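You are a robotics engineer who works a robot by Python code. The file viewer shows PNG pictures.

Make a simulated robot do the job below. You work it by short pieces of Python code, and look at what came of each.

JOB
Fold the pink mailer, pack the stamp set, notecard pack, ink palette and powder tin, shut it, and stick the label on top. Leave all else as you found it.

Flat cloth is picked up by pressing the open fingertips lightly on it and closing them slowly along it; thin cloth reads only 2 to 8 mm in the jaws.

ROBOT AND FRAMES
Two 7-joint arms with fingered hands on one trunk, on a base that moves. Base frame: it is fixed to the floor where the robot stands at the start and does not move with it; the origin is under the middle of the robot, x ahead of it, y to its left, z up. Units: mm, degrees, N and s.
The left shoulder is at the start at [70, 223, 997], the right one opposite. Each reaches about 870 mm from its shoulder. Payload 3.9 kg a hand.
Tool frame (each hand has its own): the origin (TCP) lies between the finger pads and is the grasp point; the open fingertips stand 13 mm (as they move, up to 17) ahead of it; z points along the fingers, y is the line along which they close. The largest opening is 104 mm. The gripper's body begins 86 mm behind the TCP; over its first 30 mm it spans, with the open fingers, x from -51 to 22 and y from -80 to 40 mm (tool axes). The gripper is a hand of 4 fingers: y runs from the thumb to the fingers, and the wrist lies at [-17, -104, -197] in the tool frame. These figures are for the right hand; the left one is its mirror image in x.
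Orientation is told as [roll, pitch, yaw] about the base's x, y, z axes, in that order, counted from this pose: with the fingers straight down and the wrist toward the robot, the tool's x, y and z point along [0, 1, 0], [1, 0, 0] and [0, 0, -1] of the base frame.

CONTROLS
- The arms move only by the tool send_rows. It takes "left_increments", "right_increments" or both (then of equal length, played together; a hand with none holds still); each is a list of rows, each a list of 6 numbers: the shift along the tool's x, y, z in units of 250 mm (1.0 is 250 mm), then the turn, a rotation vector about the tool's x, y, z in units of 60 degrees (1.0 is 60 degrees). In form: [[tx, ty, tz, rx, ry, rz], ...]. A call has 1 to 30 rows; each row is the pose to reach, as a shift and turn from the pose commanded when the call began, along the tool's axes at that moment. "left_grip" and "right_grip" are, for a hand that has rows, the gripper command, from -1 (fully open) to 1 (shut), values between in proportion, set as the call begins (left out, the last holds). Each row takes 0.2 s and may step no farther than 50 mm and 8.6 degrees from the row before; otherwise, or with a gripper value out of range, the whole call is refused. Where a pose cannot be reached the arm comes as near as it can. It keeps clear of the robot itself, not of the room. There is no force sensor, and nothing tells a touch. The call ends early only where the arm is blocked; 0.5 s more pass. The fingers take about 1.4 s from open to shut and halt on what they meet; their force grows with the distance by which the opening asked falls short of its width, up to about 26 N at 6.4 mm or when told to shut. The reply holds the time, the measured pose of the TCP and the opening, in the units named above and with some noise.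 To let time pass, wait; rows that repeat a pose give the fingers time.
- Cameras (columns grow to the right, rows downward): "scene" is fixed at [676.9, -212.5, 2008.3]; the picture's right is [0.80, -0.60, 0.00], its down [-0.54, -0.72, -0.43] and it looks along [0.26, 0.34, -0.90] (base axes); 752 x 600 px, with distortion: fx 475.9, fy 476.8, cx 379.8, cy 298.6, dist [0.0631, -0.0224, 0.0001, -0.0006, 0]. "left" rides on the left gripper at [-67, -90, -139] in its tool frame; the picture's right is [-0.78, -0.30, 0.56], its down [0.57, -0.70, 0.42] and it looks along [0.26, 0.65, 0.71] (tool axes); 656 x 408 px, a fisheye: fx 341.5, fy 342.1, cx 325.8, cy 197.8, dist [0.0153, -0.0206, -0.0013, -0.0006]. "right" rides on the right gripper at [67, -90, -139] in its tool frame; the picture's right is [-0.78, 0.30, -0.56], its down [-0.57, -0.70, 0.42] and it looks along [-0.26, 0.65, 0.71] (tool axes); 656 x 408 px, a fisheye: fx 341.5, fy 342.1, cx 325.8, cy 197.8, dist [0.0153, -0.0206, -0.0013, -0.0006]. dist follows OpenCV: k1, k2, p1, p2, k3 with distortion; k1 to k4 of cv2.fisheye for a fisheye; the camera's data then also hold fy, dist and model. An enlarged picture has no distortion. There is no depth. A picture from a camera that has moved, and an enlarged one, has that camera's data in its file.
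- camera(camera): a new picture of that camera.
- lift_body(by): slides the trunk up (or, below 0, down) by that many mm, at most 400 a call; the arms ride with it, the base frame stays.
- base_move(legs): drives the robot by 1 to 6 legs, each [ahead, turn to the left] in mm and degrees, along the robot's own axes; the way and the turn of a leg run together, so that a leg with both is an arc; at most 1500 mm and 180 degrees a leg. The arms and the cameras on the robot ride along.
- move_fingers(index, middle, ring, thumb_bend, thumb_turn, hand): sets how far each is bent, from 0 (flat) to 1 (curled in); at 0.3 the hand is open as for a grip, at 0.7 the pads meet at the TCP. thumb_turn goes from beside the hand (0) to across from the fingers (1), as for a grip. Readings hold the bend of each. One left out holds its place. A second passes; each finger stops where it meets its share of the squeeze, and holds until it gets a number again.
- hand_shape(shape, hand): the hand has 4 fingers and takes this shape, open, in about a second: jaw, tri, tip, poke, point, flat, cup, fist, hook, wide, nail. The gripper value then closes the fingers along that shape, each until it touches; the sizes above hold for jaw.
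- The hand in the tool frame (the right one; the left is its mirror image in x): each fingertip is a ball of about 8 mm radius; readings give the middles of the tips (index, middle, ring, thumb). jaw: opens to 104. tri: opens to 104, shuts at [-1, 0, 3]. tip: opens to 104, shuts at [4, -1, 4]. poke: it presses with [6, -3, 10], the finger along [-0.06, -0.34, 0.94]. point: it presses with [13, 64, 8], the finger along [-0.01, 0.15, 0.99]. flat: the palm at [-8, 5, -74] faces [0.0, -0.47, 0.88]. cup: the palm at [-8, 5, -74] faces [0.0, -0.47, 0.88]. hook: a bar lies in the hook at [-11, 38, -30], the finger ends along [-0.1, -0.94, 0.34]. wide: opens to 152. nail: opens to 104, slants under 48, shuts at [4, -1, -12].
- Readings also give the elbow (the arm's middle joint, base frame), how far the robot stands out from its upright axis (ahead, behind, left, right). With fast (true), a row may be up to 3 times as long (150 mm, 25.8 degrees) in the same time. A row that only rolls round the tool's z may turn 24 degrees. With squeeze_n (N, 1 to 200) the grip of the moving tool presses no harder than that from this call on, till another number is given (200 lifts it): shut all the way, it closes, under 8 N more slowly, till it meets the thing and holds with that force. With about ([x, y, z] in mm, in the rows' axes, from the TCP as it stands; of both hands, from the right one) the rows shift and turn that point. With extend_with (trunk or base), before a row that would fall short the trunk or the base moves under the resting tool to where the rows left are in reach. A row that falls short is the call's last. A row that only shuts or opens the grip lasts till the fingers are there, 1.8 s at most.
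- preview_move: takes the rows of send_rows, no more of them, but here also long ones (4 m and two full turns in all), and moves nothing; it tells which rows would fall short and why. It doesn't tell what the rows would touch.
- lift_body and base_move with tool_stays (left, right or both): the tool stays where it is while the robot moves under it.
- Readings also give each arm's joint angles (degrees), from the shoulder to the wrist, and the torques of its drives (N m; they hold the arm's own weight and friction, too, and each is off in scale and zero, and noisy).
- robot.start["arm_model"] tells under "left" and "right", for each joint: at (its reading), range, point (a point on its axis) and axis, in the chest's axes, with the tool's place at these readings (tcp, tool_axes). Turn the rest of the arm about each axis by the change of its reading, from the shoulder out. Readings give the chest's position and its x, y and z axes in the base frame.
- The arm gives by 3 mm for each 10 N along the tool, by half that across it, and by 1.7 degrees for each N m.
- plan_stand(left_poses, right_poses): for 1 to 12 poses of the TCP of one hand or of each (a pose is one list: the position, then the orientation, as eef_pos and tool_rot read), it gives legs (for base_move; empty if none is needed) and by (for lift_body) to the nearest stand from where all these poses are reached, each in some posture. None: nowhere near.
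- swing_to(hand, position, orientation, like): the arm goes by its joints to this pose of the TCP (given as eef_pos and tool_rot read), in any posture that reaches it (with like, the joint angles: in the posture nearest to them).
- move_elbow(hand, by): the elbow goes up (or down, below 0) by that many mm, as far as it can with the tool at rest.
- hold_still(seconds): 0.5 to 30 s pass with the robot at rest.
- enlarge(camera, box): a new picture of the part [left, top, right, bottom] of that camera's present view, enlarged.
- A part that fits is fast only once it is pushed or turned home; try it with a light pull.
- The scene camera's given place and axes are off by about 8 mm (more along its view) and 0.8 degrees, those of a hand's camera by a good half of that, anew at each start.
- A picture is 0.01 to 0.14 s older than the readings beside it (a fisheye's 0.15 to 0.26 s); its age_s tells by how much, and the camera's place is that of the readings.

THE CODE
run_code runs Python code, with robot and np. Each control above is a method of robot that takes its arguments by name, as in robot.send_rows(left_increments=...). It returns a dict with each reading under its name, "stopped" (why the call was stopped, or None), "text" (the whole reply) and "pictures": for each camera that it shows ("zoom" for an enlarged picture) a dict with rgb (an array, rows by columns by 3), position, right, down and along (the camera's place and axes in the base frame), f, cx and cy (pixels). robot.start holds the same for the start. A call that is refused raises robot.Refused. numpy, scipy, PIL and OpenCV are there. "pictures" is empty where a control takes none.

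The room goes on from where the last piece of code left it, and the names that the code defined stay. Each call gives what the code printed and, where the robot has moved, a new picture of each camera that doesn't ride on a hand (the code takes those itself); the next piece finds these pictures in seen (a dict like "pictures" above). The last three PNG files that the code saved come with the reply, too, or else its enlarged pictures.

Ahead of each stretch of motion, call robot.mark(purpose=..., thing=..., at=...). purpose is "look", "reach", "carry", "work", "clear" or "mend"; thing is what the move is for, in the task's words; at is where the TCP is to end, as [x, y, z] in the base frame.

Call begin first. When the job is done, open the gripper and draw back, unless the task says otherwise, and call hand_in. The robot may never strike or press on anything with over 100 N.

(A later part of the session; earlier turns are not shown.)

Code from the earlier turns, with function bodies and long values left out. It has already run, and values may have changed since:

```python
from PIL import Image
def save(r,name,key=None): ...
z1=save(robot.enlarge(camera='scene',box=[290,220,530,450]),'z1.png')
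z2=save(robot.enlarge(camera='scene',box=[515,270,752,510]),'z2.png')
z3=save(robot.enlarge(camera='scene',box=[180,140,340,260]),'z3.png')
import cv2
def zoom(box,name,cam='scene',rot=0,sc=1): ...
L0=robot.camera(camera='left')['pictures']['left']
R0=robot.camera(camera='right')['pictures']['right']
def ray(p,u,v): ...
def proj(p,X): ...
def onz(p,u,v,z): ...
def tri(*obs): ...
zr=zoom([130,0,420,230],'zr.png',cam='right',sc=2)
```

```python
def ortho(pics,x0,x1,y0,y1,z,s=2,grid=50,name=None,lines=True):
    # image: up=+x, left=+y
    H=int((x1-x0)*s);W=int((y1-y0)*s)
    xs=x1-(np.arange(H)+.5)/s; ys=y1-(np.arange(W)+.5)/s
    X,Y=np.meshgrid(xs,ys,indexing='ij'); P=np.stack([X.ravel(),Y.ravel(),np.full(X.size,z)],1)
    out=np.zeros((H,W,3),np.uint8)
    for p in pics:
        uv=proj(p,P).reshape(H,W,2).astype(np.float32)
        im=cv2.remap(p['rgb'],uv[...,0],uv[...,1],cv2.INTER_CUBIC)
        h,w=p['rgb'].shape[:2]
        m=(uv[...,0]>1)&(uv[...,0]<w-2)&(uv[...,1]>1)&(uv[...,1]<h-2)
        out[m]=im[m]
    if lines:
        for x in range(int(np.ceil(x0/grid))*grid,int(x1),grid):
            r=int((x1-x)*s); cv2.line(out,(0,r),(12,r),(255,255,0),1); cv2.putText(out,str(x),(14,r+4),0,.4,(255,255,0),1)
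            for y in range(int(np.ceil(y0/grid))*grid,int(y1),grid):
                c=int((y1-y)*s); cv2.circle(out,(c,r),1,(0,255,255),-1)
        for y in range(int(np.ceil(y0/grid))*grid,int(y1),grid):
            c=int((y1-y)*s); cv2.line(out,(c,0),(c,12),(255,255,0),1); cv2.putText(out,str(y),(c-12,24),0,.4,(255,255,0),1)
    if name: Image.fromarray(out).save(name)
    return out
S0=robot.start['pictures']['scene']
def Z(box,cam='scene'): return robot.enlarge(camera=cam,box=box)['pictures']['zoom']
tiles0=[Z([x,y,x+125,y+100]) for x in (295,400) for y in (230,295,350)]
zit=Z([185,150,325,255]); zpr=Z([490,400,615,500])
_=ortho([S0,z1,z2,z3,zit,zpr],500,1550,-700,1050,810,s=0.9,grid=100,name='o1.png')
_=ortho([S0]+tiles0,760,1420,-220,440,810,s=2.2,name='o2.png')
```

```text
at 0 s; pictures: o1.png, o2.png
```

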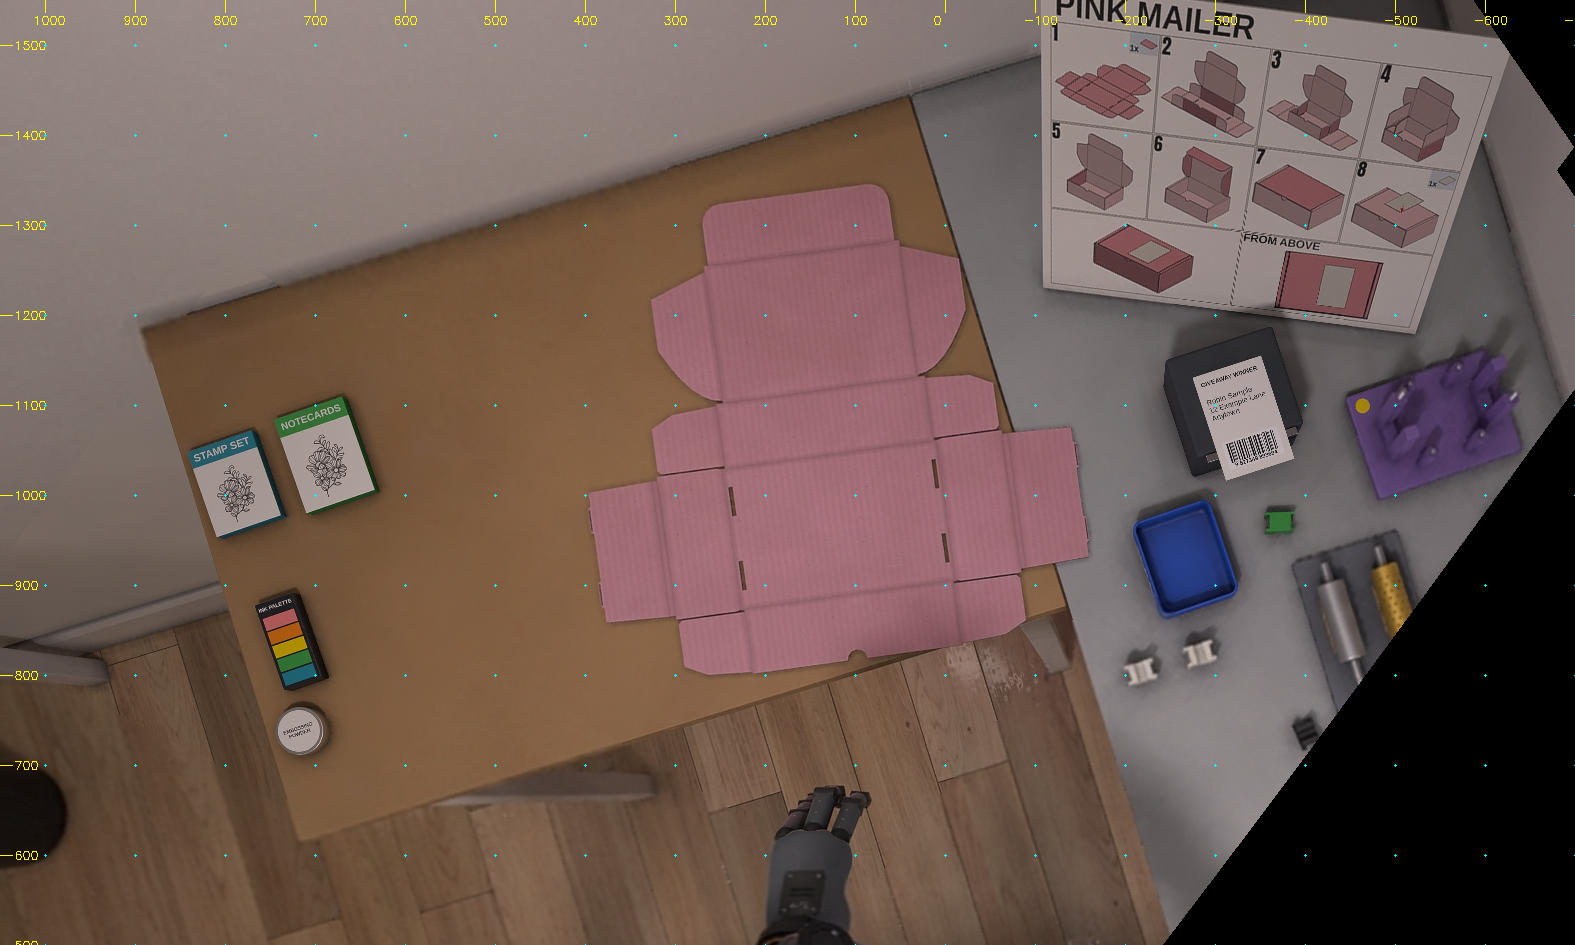

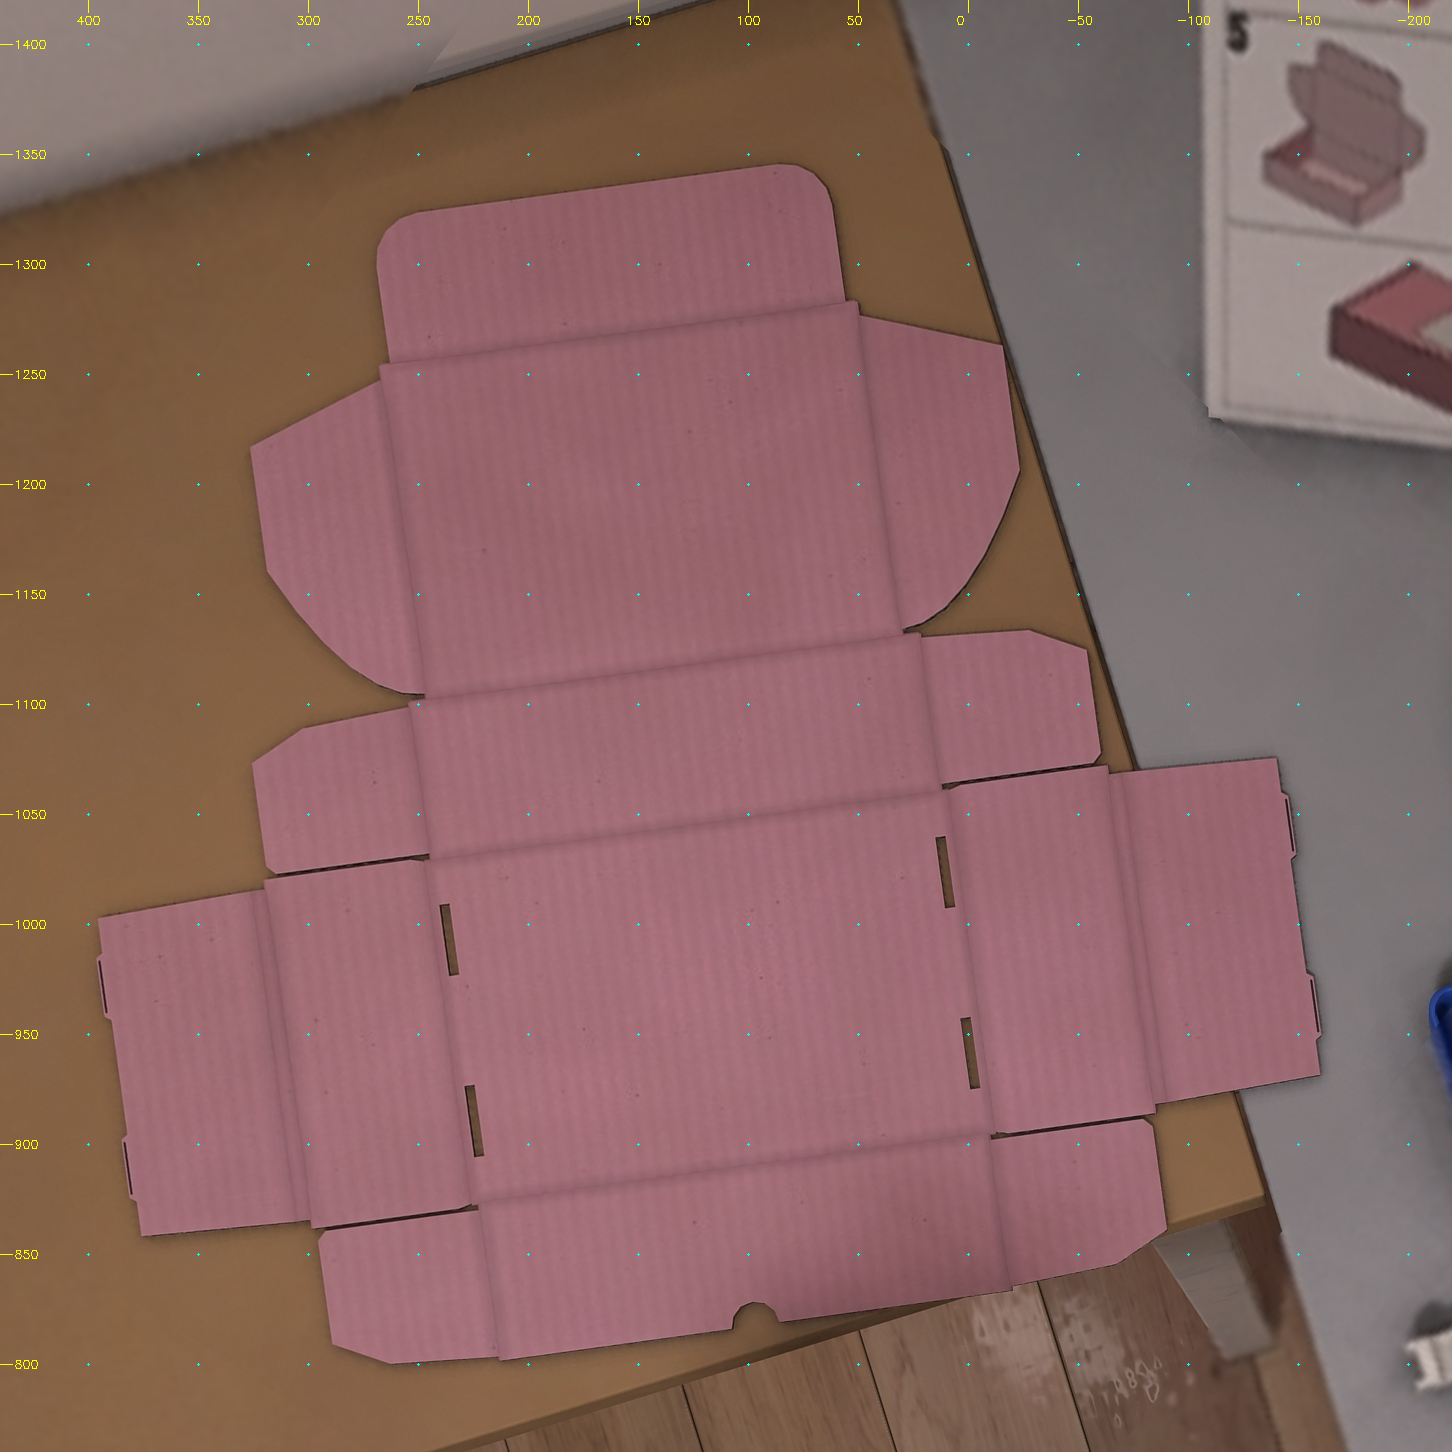

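```python
a=zoom([315,120,445,220],'h1.png',cam='right',sc=2)
b=zoom([255,290,365,400],'h2.png',cam='right',sc=1.5)
c=zoom([0,290,330,600],'h3.png',sc=2)
```

```text
at 0 s; pictures: h1.png, h2.png, h3.png
```

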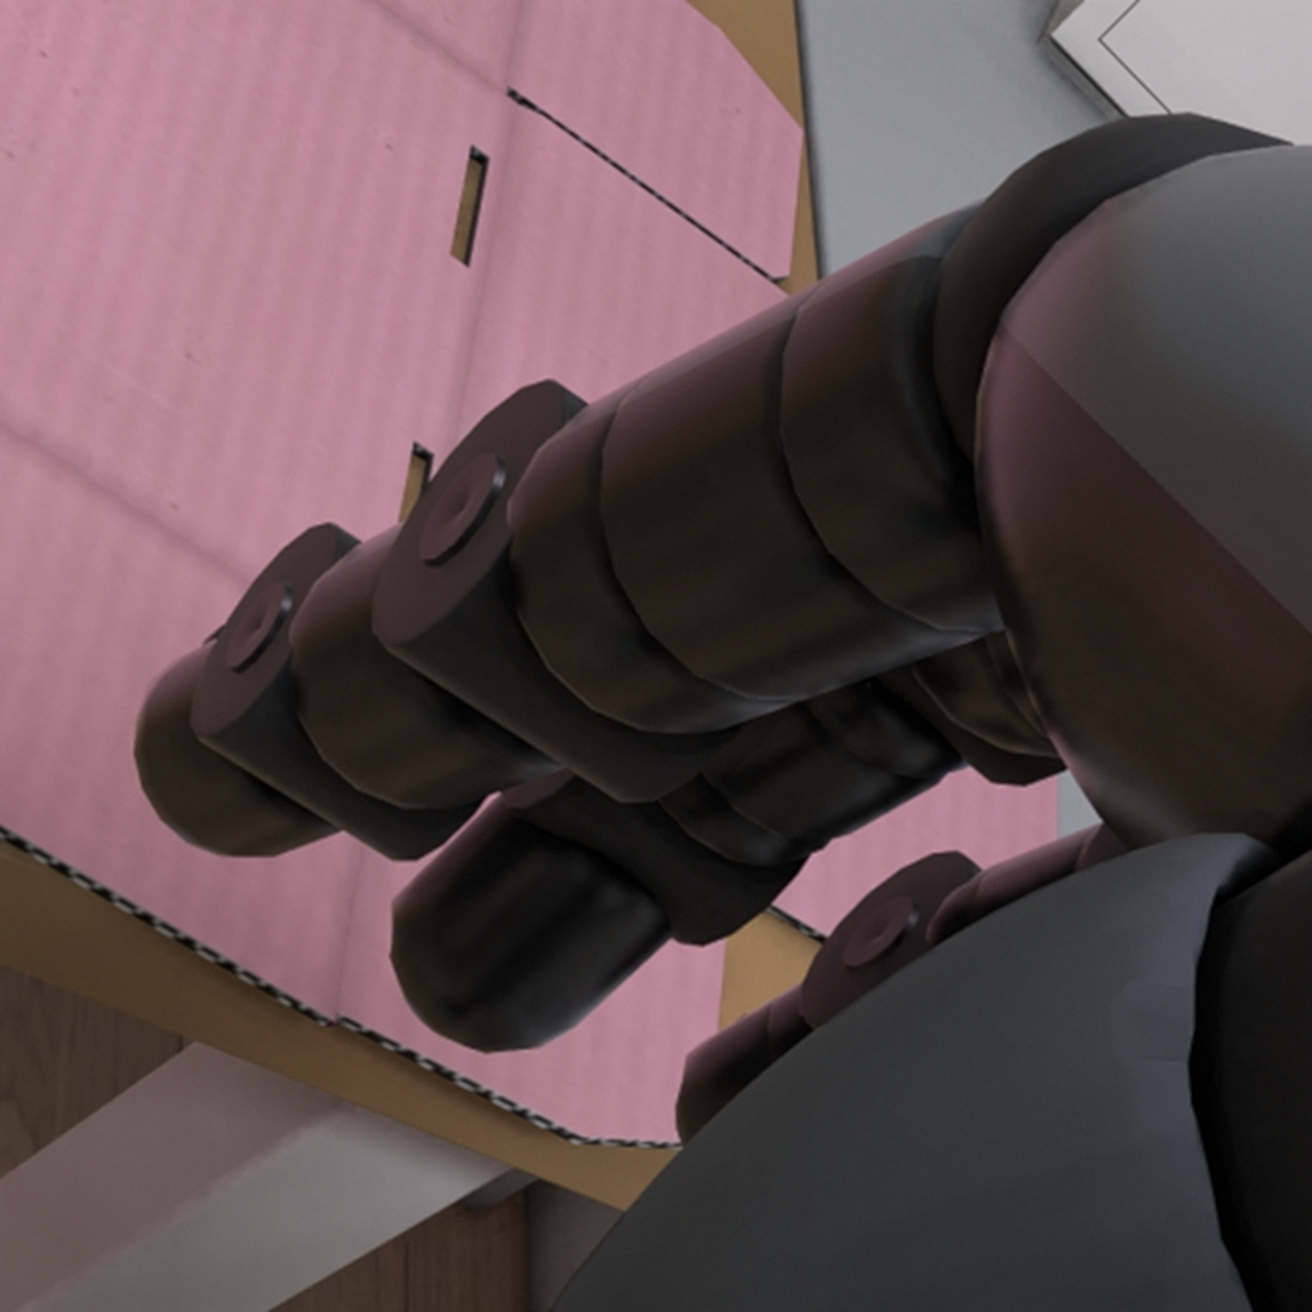

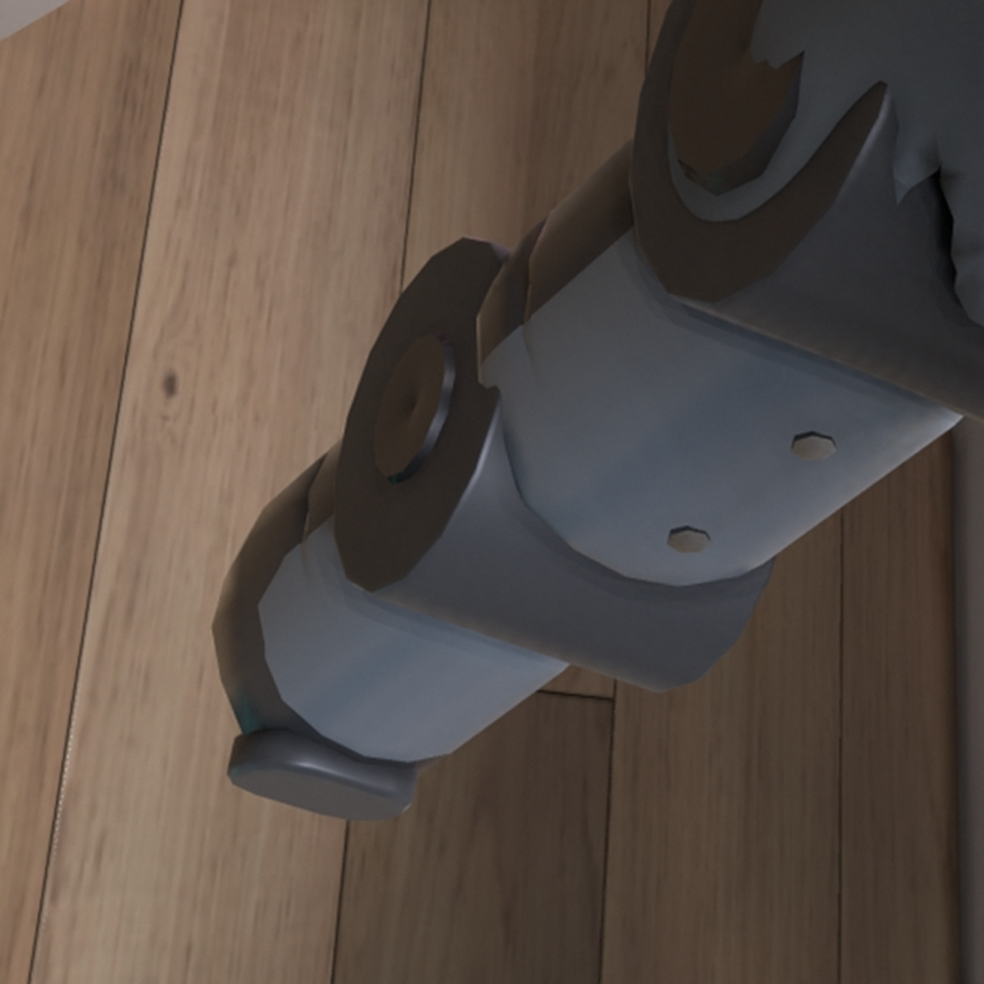

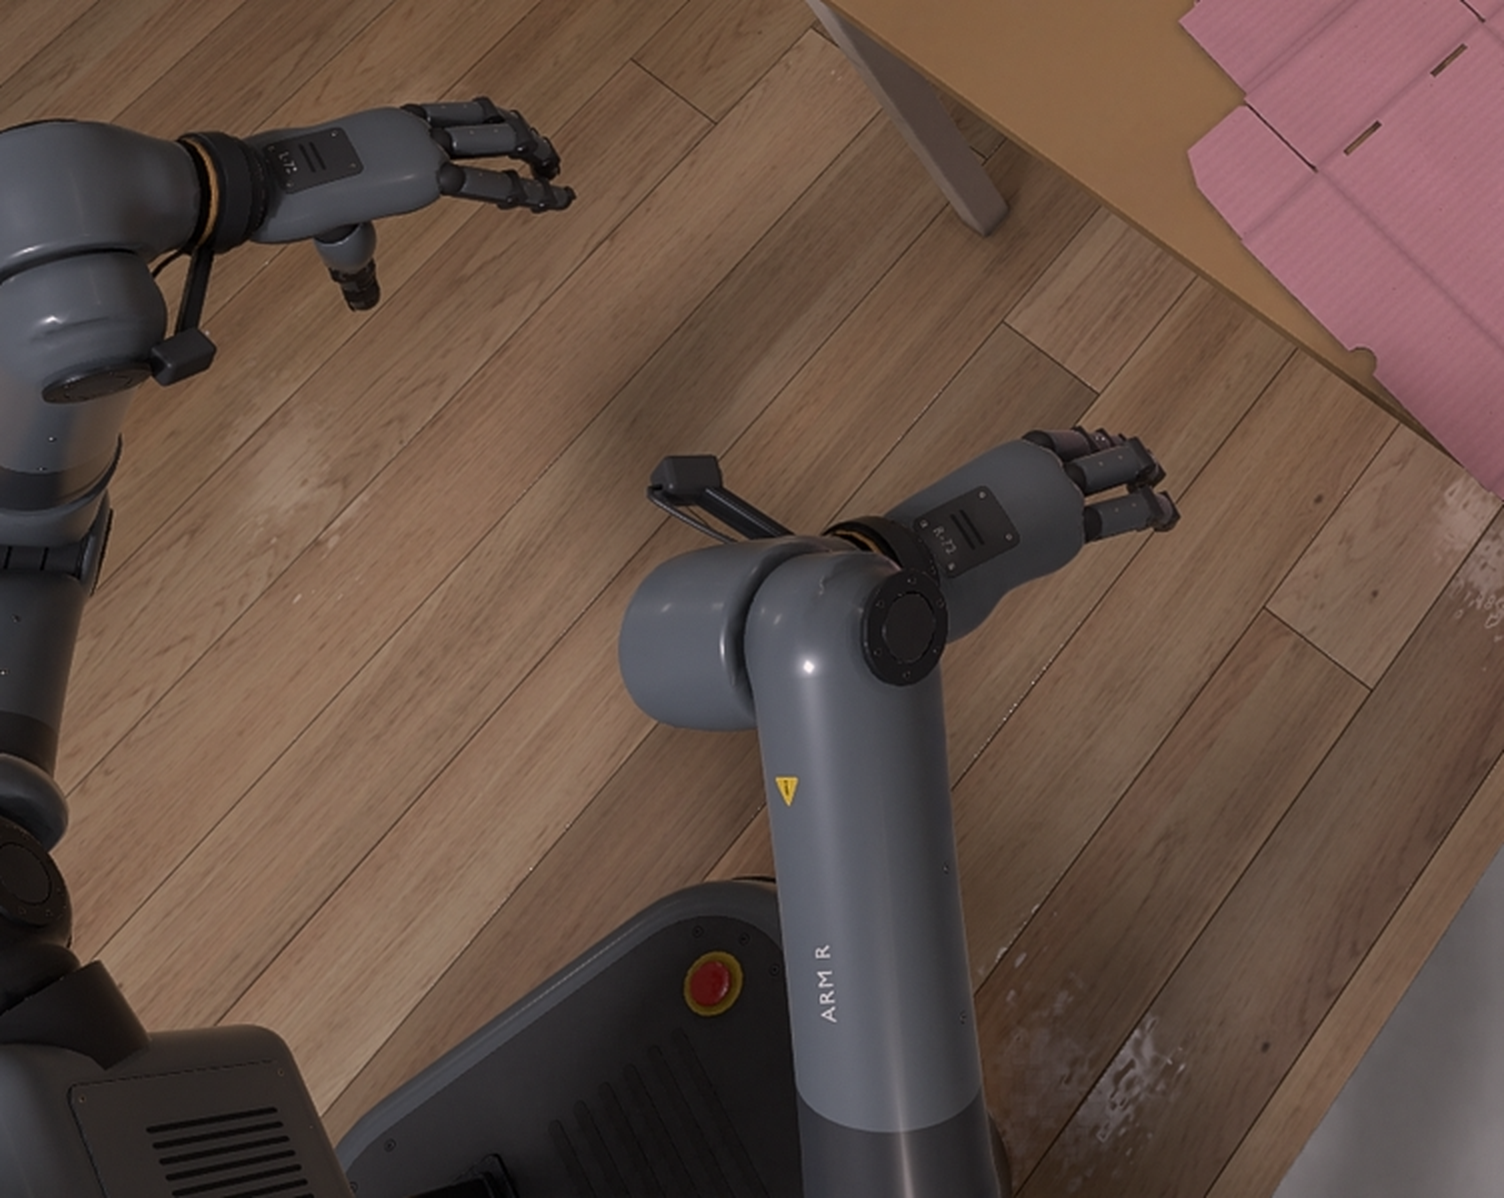

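```python
a=zoom([215,375,320,460],'h4.png',sc=1.6)
b=zoom([50,295,160,385],'h5.png',sc=1.6)
c=zoom([300,400,600,600],'h6.png',sc=1.6)
```

```text
at 0 s; pictures: h4.png, h5.png, h6.png
```

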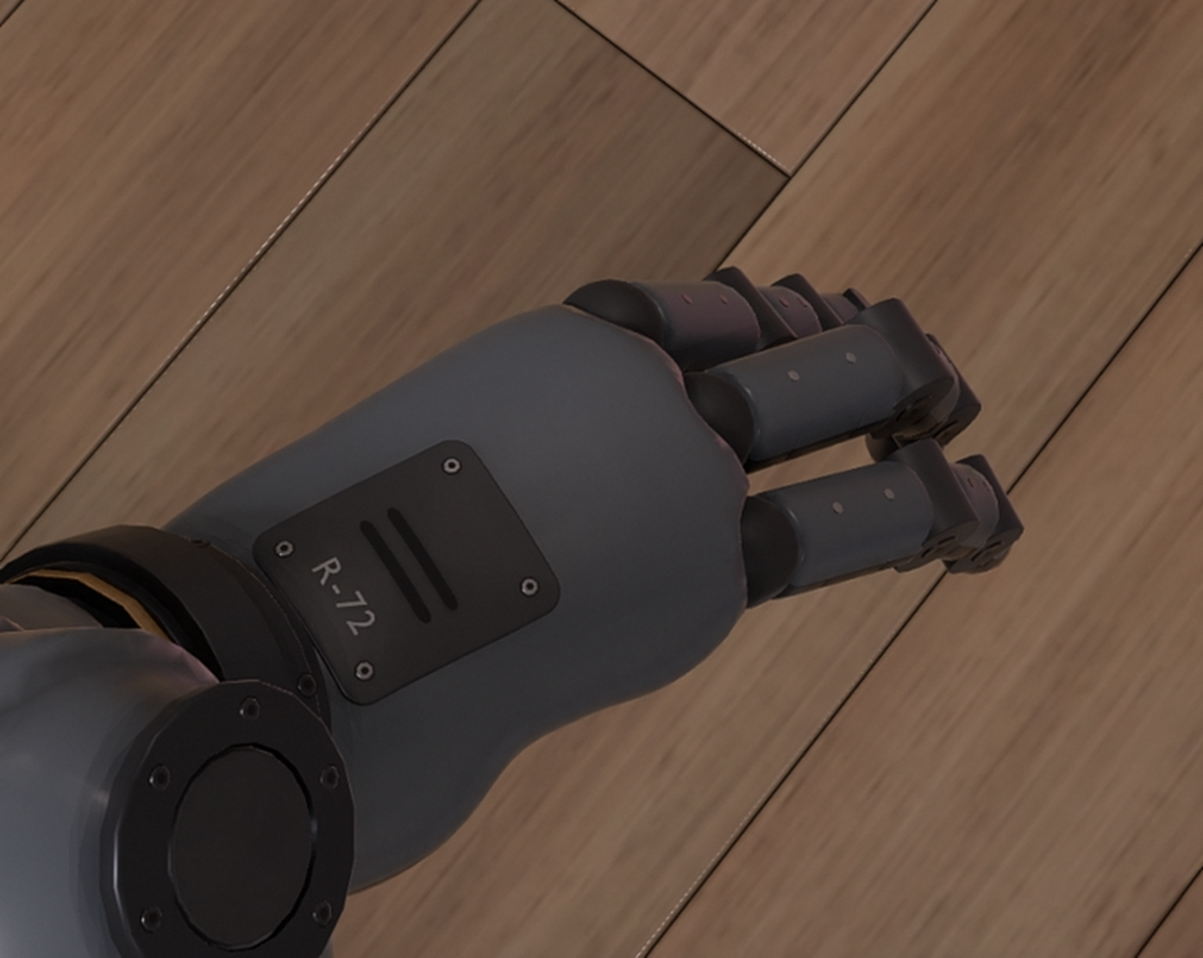

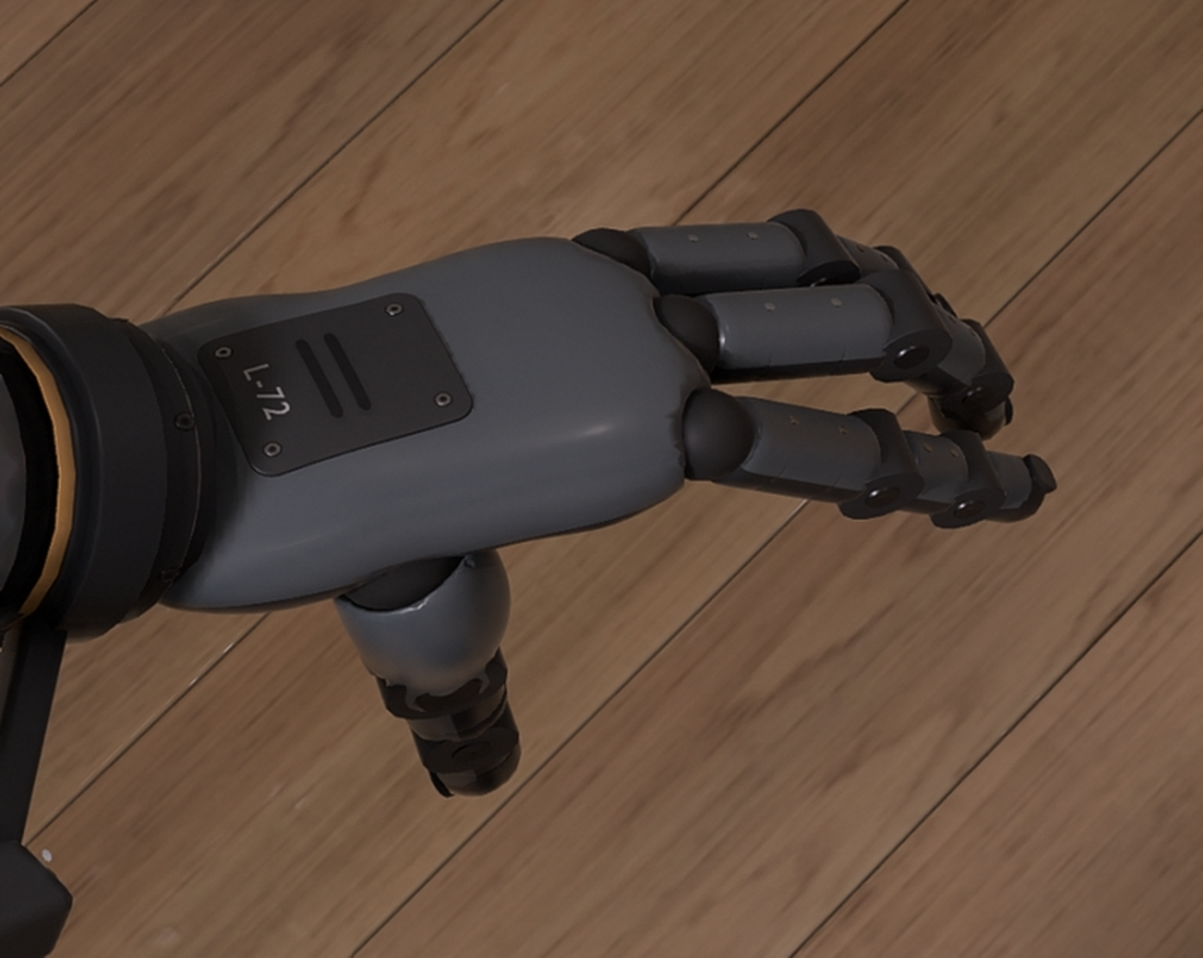

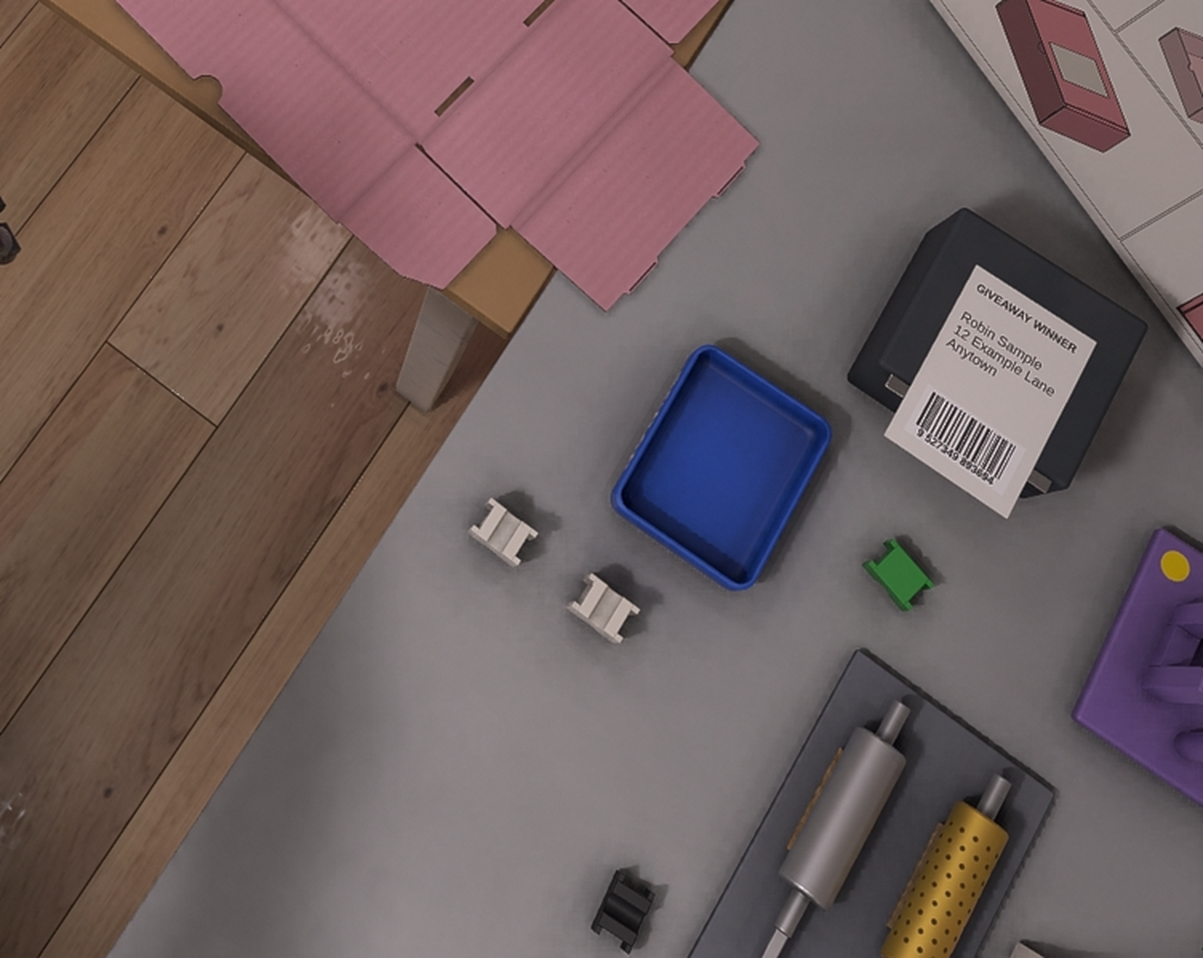

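```python
from scipy.spatial.transform import Rotation as Rot, Slerp
from scipy.optimize import least_squares
def Rz(d): return Rot.from_euler('z',d,degrees=True).as_matrix()
def Ry(d): return Rot.from_euler('y',d,degrees=True).as_matrix()
def Rx(d): return Rot.from_euler('x',d,degrees=True).as_matrix()
def orthoF(pics,O,R,u0,u1,v0,v1,s=2,grid=20,name=None,w=0,lines=True,gain=1):
    H=int((u1-u0)*s);W=int((v1-v0)*s)
    us=u1-(np.arange(H)+.5)/s; vs=v1-(np.arange(W)+.5)/s
    U,V=np.meshgrid(us,vs,indexing='ij'); P=np.stack([U.ravel(),V.ravel(),np.full(U.size,w)],1)@R.T+O
    out=np.zeros((H,W,3),np.uint8)
    for p in pics:
        uv=proj(p,P).reshape(H,W,2).astype(np.float32)
        im=cv2.remap(p['rgb'],uv[...,0],uv[...,1],cv2.INTER_CUBIC)
        h,w_=p['rgb'].shape[:2]
        m=(uv[...,0]>1)&(uv[...,0]<w_-2)&(uv[...,1]>1)&(uv[...,1]<h-2)&((P-p['position'])@p['along']>0).reshape(H,W)
        out[m]=im[m]
    if gain!=1: out=np.clip(out.astype(float)*gain,0,255).astype(np.uint8)
    if lines:
        for x in range(int(np.ceil(u0/grid))*grid,int(u1),grid):
            r=int((u1-x)*s); cv2.line(out,(0,r),(8,r),(255,255,0),1); cv2.putText(out,str(x),(10,r+4),0,.4,(255,255,0),1)
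            for y in range(int(np.ceil(v0/grid))*grid,int(v1),grid):
                c=int((v1-y)*s); cv2.circle(out,(c,r),1,(0,255,255),-1)
        for y in range(int(np.ceil(v0/grid))*grid,int(v1),grid):
            c=int((v1-y)*s); cv2.line(out,(c,0),(c,8),(255,255,0),1); cv2.putText(out,str(y),(c-12,20),0,.4,(255,255,0),1)
    if name: Image.fromarray(out).save(name)
    return out
O_s=np.array([967.1,117.3,810]);R_s=Rz(7.8)
_=orthoF([S0]+tiles0,O_s,R_s,-170,170,-10,290,s=4,name='o1.png',gain=1.3)
_=orthoF([S0]+tiles0,O_s,R_s,120,400,-200,200,s=4,name='o2.png',gain=1.3)
_=orthoF([S0]+tiles0,O_s,R_s,-170,170,-290,10,s=4,name='o3.png',gain=1.3)
```

```text
at 0 s; pictures: o1.png, o2.png, o3.png
```

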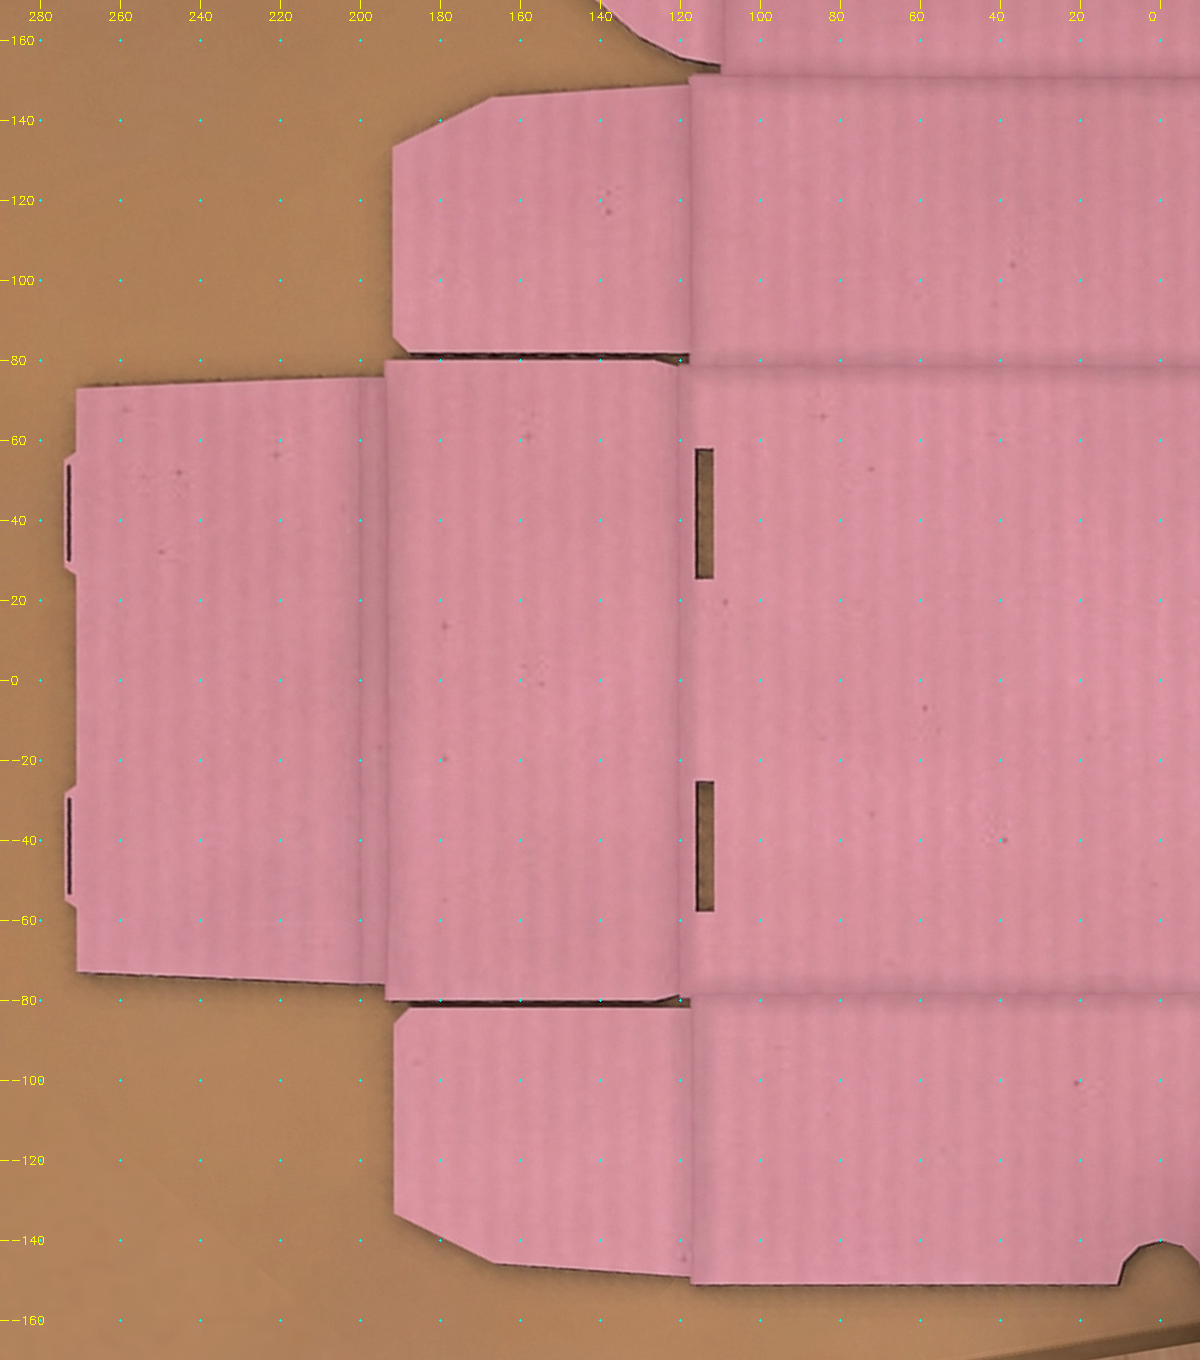

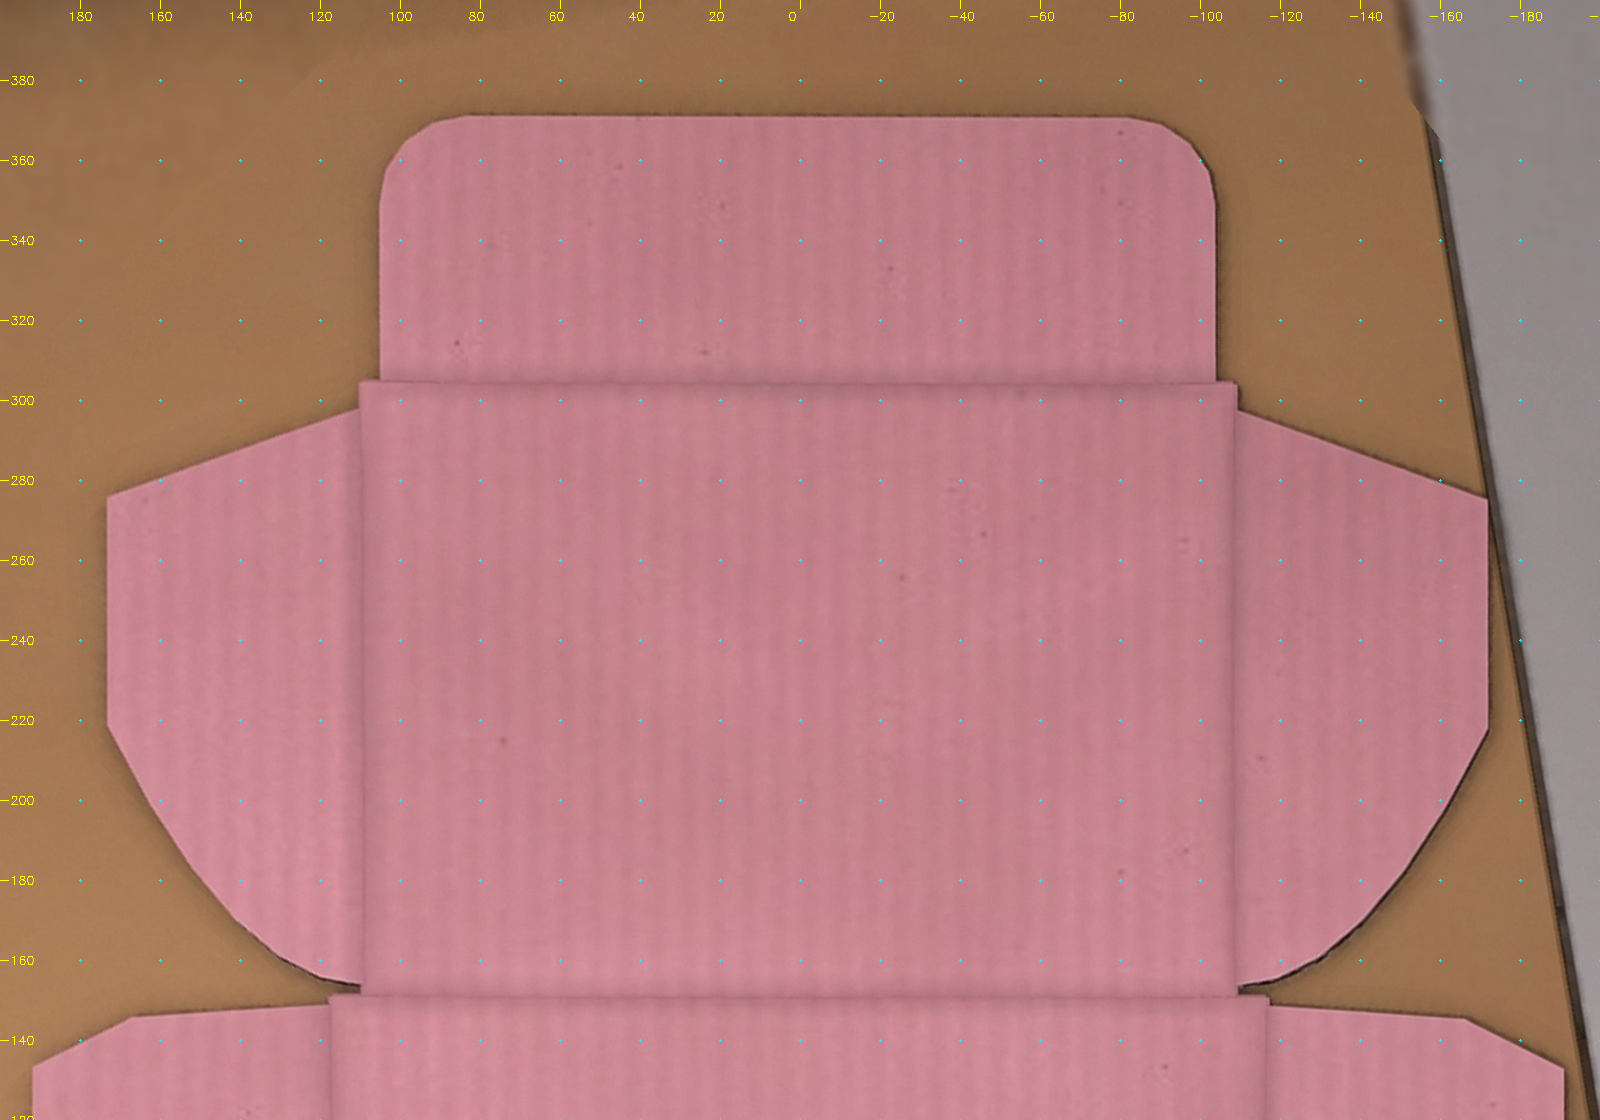

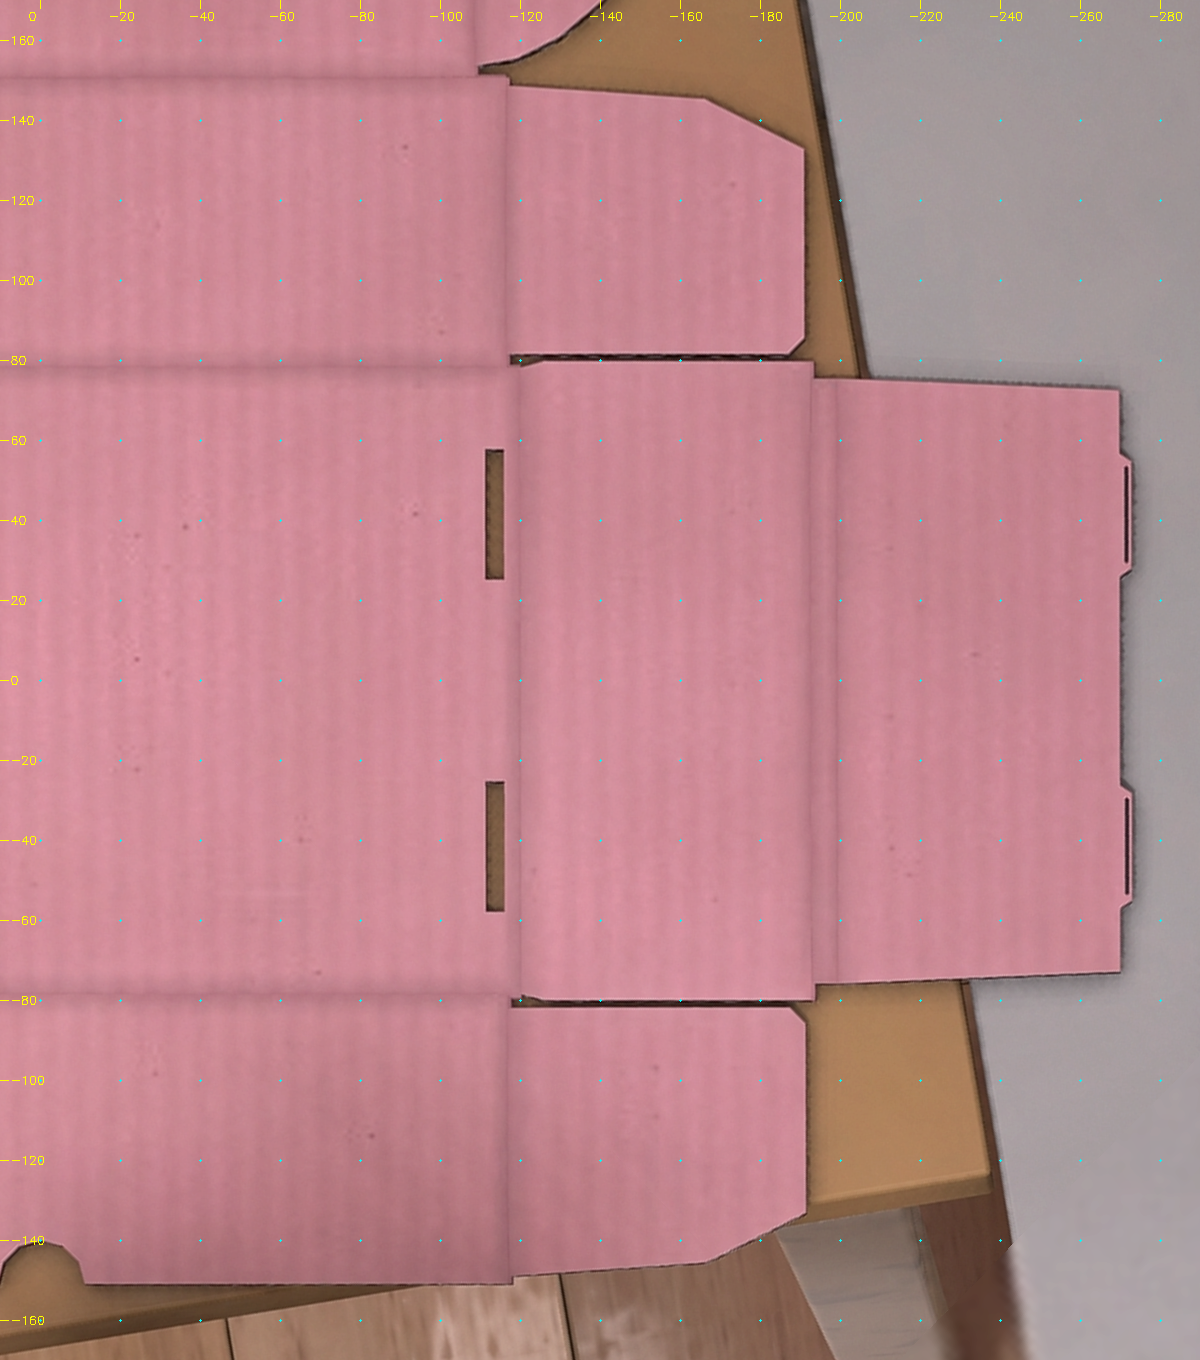

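```python
lib=r'''
import numpy as np, cv2
from scipy.spatial.transform import Rotation as Rot, Slerp
from scipy.optimize import least_squares
from PIL import Image
def mir(P): return [(u,-v) for u,v in P]
def fl(P): return [(-u,v) for u,v in P]
EAR=[(81.7,117.5),(81.7,187.5),(86,191.5),(133.3,191.5),(146,166.5),(149,117.5)]
SIDE=[(-78.5,120),(-80,126),(-80,193.5),(80,193.5),(80,126),(78.5,120)]
ROLL=[(-76,193.5),(-76,199.7),(76,199.7),(76,193.5)]
INN=[(-76,199.7),(-73,270.5),(-57,270.5),(-55,273.6),(-28.5,273.6),(-26.5,270.5),(26.5,270.5),(28.5,273.6),(55,273.6),(57,270.5),(73,270.5),(76,199.7)]
FLAP=[(153.5,109.7),(155.5,120),(161,130.5),(170,141),(183,151.5),(199,162),(218.5,172.7),(276,172.7),(298,109.7)]
# name: parent, hinge point, axis (positive = valley fold), polygon
PAN={
'base':(None,None,None,[(-78.5,-120),(-78.5,120),(78.5,120),(78.5,-120)]),
'F':('base',(-78.5,0),(0,1),[(-78.5,-117.5),(-151,-117.5),(-151,-11),(-145,-9.5),(-141.3,-5.5),(-140,0),(-141.3,5.5),(-145,9.5),(-151,11),(-151,117.5),(-78.5,117.5)]),
'B':('base',(78.5,0),(0,-1),[(78.5,-117.5),(151,-117.5),(151,117.5),(78.5,117.5)]),
'eFL':('F',(0,117.5),(1,0),fl(EAR)),'eFR':('F',(0,-117.5),(-1,0),mir(fl(EAR))),
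'eBL':('B',(0,117.5),(1,0),EAR),'eBR':('B',(0,-117.5),(-1,0),mir(EAR)),
'sL':('base',(0,120),(1,0),SIDE),'sR':('base',(0,-120),(-1,0),mir(SIDE)),
'rL':('sL',(0,193.5),(1,0),ROLL),'rR':('sR',(0,-193.5),(-1,0),mir(ROLL)),
'iL':('rL',(0,199.7),(1,0),INN),'iR':('rR',(0,-199.7),(-1,0),mir(INN)),
'lid':('B',(151,0),(0,-1),[(151,-109.7),(304.7,-109.7),(304.7,109.7),(151,109.7)]),
'fL':('lid',(0,109.7),(1,0),FLAP),'fR':('lid',(0,-109.7),(-1,0),mir(FLAP)),
'T':('lid',(304.7,0),(0,-1),[(304.7,-104.5),(349,-104.5),(357.5,-103),(364.5,-98),(369.3,-91),(371,-82.5),(371,82.5),(369.3,91),(364.5,98),(357.5,103),(349,104.5),(304.7,104.5)]),
}
SLOTS=[[(su*25.5,sv*111.5),(su*57.7,sv*111.5),(su*57.7,sv*116.3),(su*25.5,sv*116.3)] for su in(1,-1) for sv in (1,-1)]
def T4(R=np.eye(3),p=(0,0,0)):
    M=np.eye(4);M[:3,:3]=R;M[:3,3]=p;return M
def rv(v): return cv2.Rodrigues(np.radians(np.array(v,float)))[0]
def app(M,P):
    P=np.array(P,float); return P@M[:3,:3].T+M[:3,3]
def panelT(B,ang):
    T={'base':B}
    for n,(par,h,ax,poly) in PAN.items():
        if par is None: continue
        R=rv(np.array([ax[0],ax[1],0.])*ang.get(n,0)); h3=np.array([h[0],h[1],-0.8])
        T[n]=T[par]@T4(R,h3-R@h3)
    return T
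def p3(poly,w=0): return np.array([(u,v,w) for u,v in poly],float)
def boxpolys(B,ang):
    T=panelT(B,ang); return {n:app(T[n],p3(PAN[n][3])) for n in PAN}
'''
open('lib1.py','w').write(lib); exec(lib)
def draw(p,B=None,ang={},name=None,sc=2,pts=None,gain=1.0,lines=None):
    im=cv2.resize(p['rgb'],None,fx=sc,fy=sc,interpolation=cv2.INTER_CUBIC)
    if gain!=1: im=np.clip(im.astype(float)*gain,0,255).astype(np.uint8)
    polys=[]
    if B is not None: polys=list(boxpolys(B,ang).values())+[app(B,p3(s)) for s in SLOTS]
    if lines is not None: polys+=list(lines)
    for P in polys:
        Q=np.concatenate([np.linspace(P[i],P[(i+1)%len(P)],8) for i in range(len(P))])
        if ((Q-p['position'])@p['along']).min()<5: continue
        uv=(proj(p,Q)+.5)*sc-.5
        cv2.polylines(im,[np.round(uv*16).astype(np.int32)],True,(0,255,0),1,cv2.LINE_AA,4)
    if pts is not None:
        for uv in (proj(p,pts)+.5)*sc-.5: cv2.circle(im,tuple(int(round(a)) for a in uv),3,(255,255,0),-1)
    if name: Image.fromarray(im).save(name)
    return im
# repeated camera readings
Rs=[robot.camera(camera='right') for i in range(6)]
for r in Rs: print(r['right_eef_pos'],r['right_tool_rot'],r['pictures']['right']['position'],r['t'],r['robot x, y, heading'],r['chest position'])
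print(Rs[0].keys())
print(zr['position'],zr['along'],zr['f'],zr['cx'],zr['cy'],zr['rgb'].shape)
zl=zoom([270,0,450,110],'zl.png',cam='left',sc=2)
```

```text
Traceback (most recent call last):
  File "code9", line 63, in <module>
    for r in Rs: print(r['right_eef_pos'],r['right_tool_rot'],r['pictures']['right']['position'],r['t'],r['robot x, y, heading'],r['chest position'])
                       ~^^^^^^^^^^^^^^^^^
KeyError: 'right_eef_pos'
at 0 s; pictures: none, as the robot has not moved
```

```python
print(Rs[0].keys(),Rs[0]['text'])
for r in Rs: p=r['pictures']['right'];print(p['position'],(p['along']*1000),p['right']*1000)
print(zr['position'],zr['along']*1000,zr['f'],zr['cx'],zr['cy'],zr['rgb'].shape)
zl=zoom([270,0,450,110],'zl.png',cam='left',sc=2)
r=robot.preview_move(right_increments=[[0,0,0,0,0,0]]);print(r)
import inspect
print([m for m in dir(robot) if not m.startswith('_')])
```

```text
dict_keys(['stopped', 'text', 'taken', 'pictures']) taken
[ 511.7  131.7 1144.7] [ 649.2 -263.6 -713.4] [ 296.7 -775.9  556.7]
[ 511.7  131.7 1144.7] [ 649.2 -263.6 -713.4] [ 296.7 -775.9  556.7]
[ 511.7  131.7 1144.7] [ 649.2 -263.6 -713.4] [ 296.7 -775.9  556.7]
[ 511.7  131.7 1144.7] [ 649.2 -263.6 -713.4] [ 296.7 -775.9  556.7]
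[ 511.7  131.7 1144.7] [ 649.2 -263.6 -713.4] [ 296.7 -775.9  556.7]
[ 511.7  131.7 1144.7] [ 649.2 -263.6 -713.4] [ 296.7 -775.9  556.7]
[ 511.7  131.7 1144.7] [ 649.2 -263.6 -713.4] 615.9 458.8 526.6 (656, 656, 3)
{'stopped': None, 'text': 'every row is in reach\nright fingertips at the last pose, as now bent (base frame): [[662.0, 75.0, 1002.0], [663.0, 52.0, 1001.0], [662.0, 28.0, 1005.0], [543.0, 63.0, 1004.0]]', 'every row is in reach': '', 'right fingertips at the last pose, as now bent (base frame)': [[662.0, 75.0, 1002.0], [663.0, 52.0, 1001.0], [662.0, 28.0, 1005.0], [543.0, 63.0, 1004.0]], 'pictures': {}}
['Refused', 'start']
at 0 s; pictures: scene, zl.png
```

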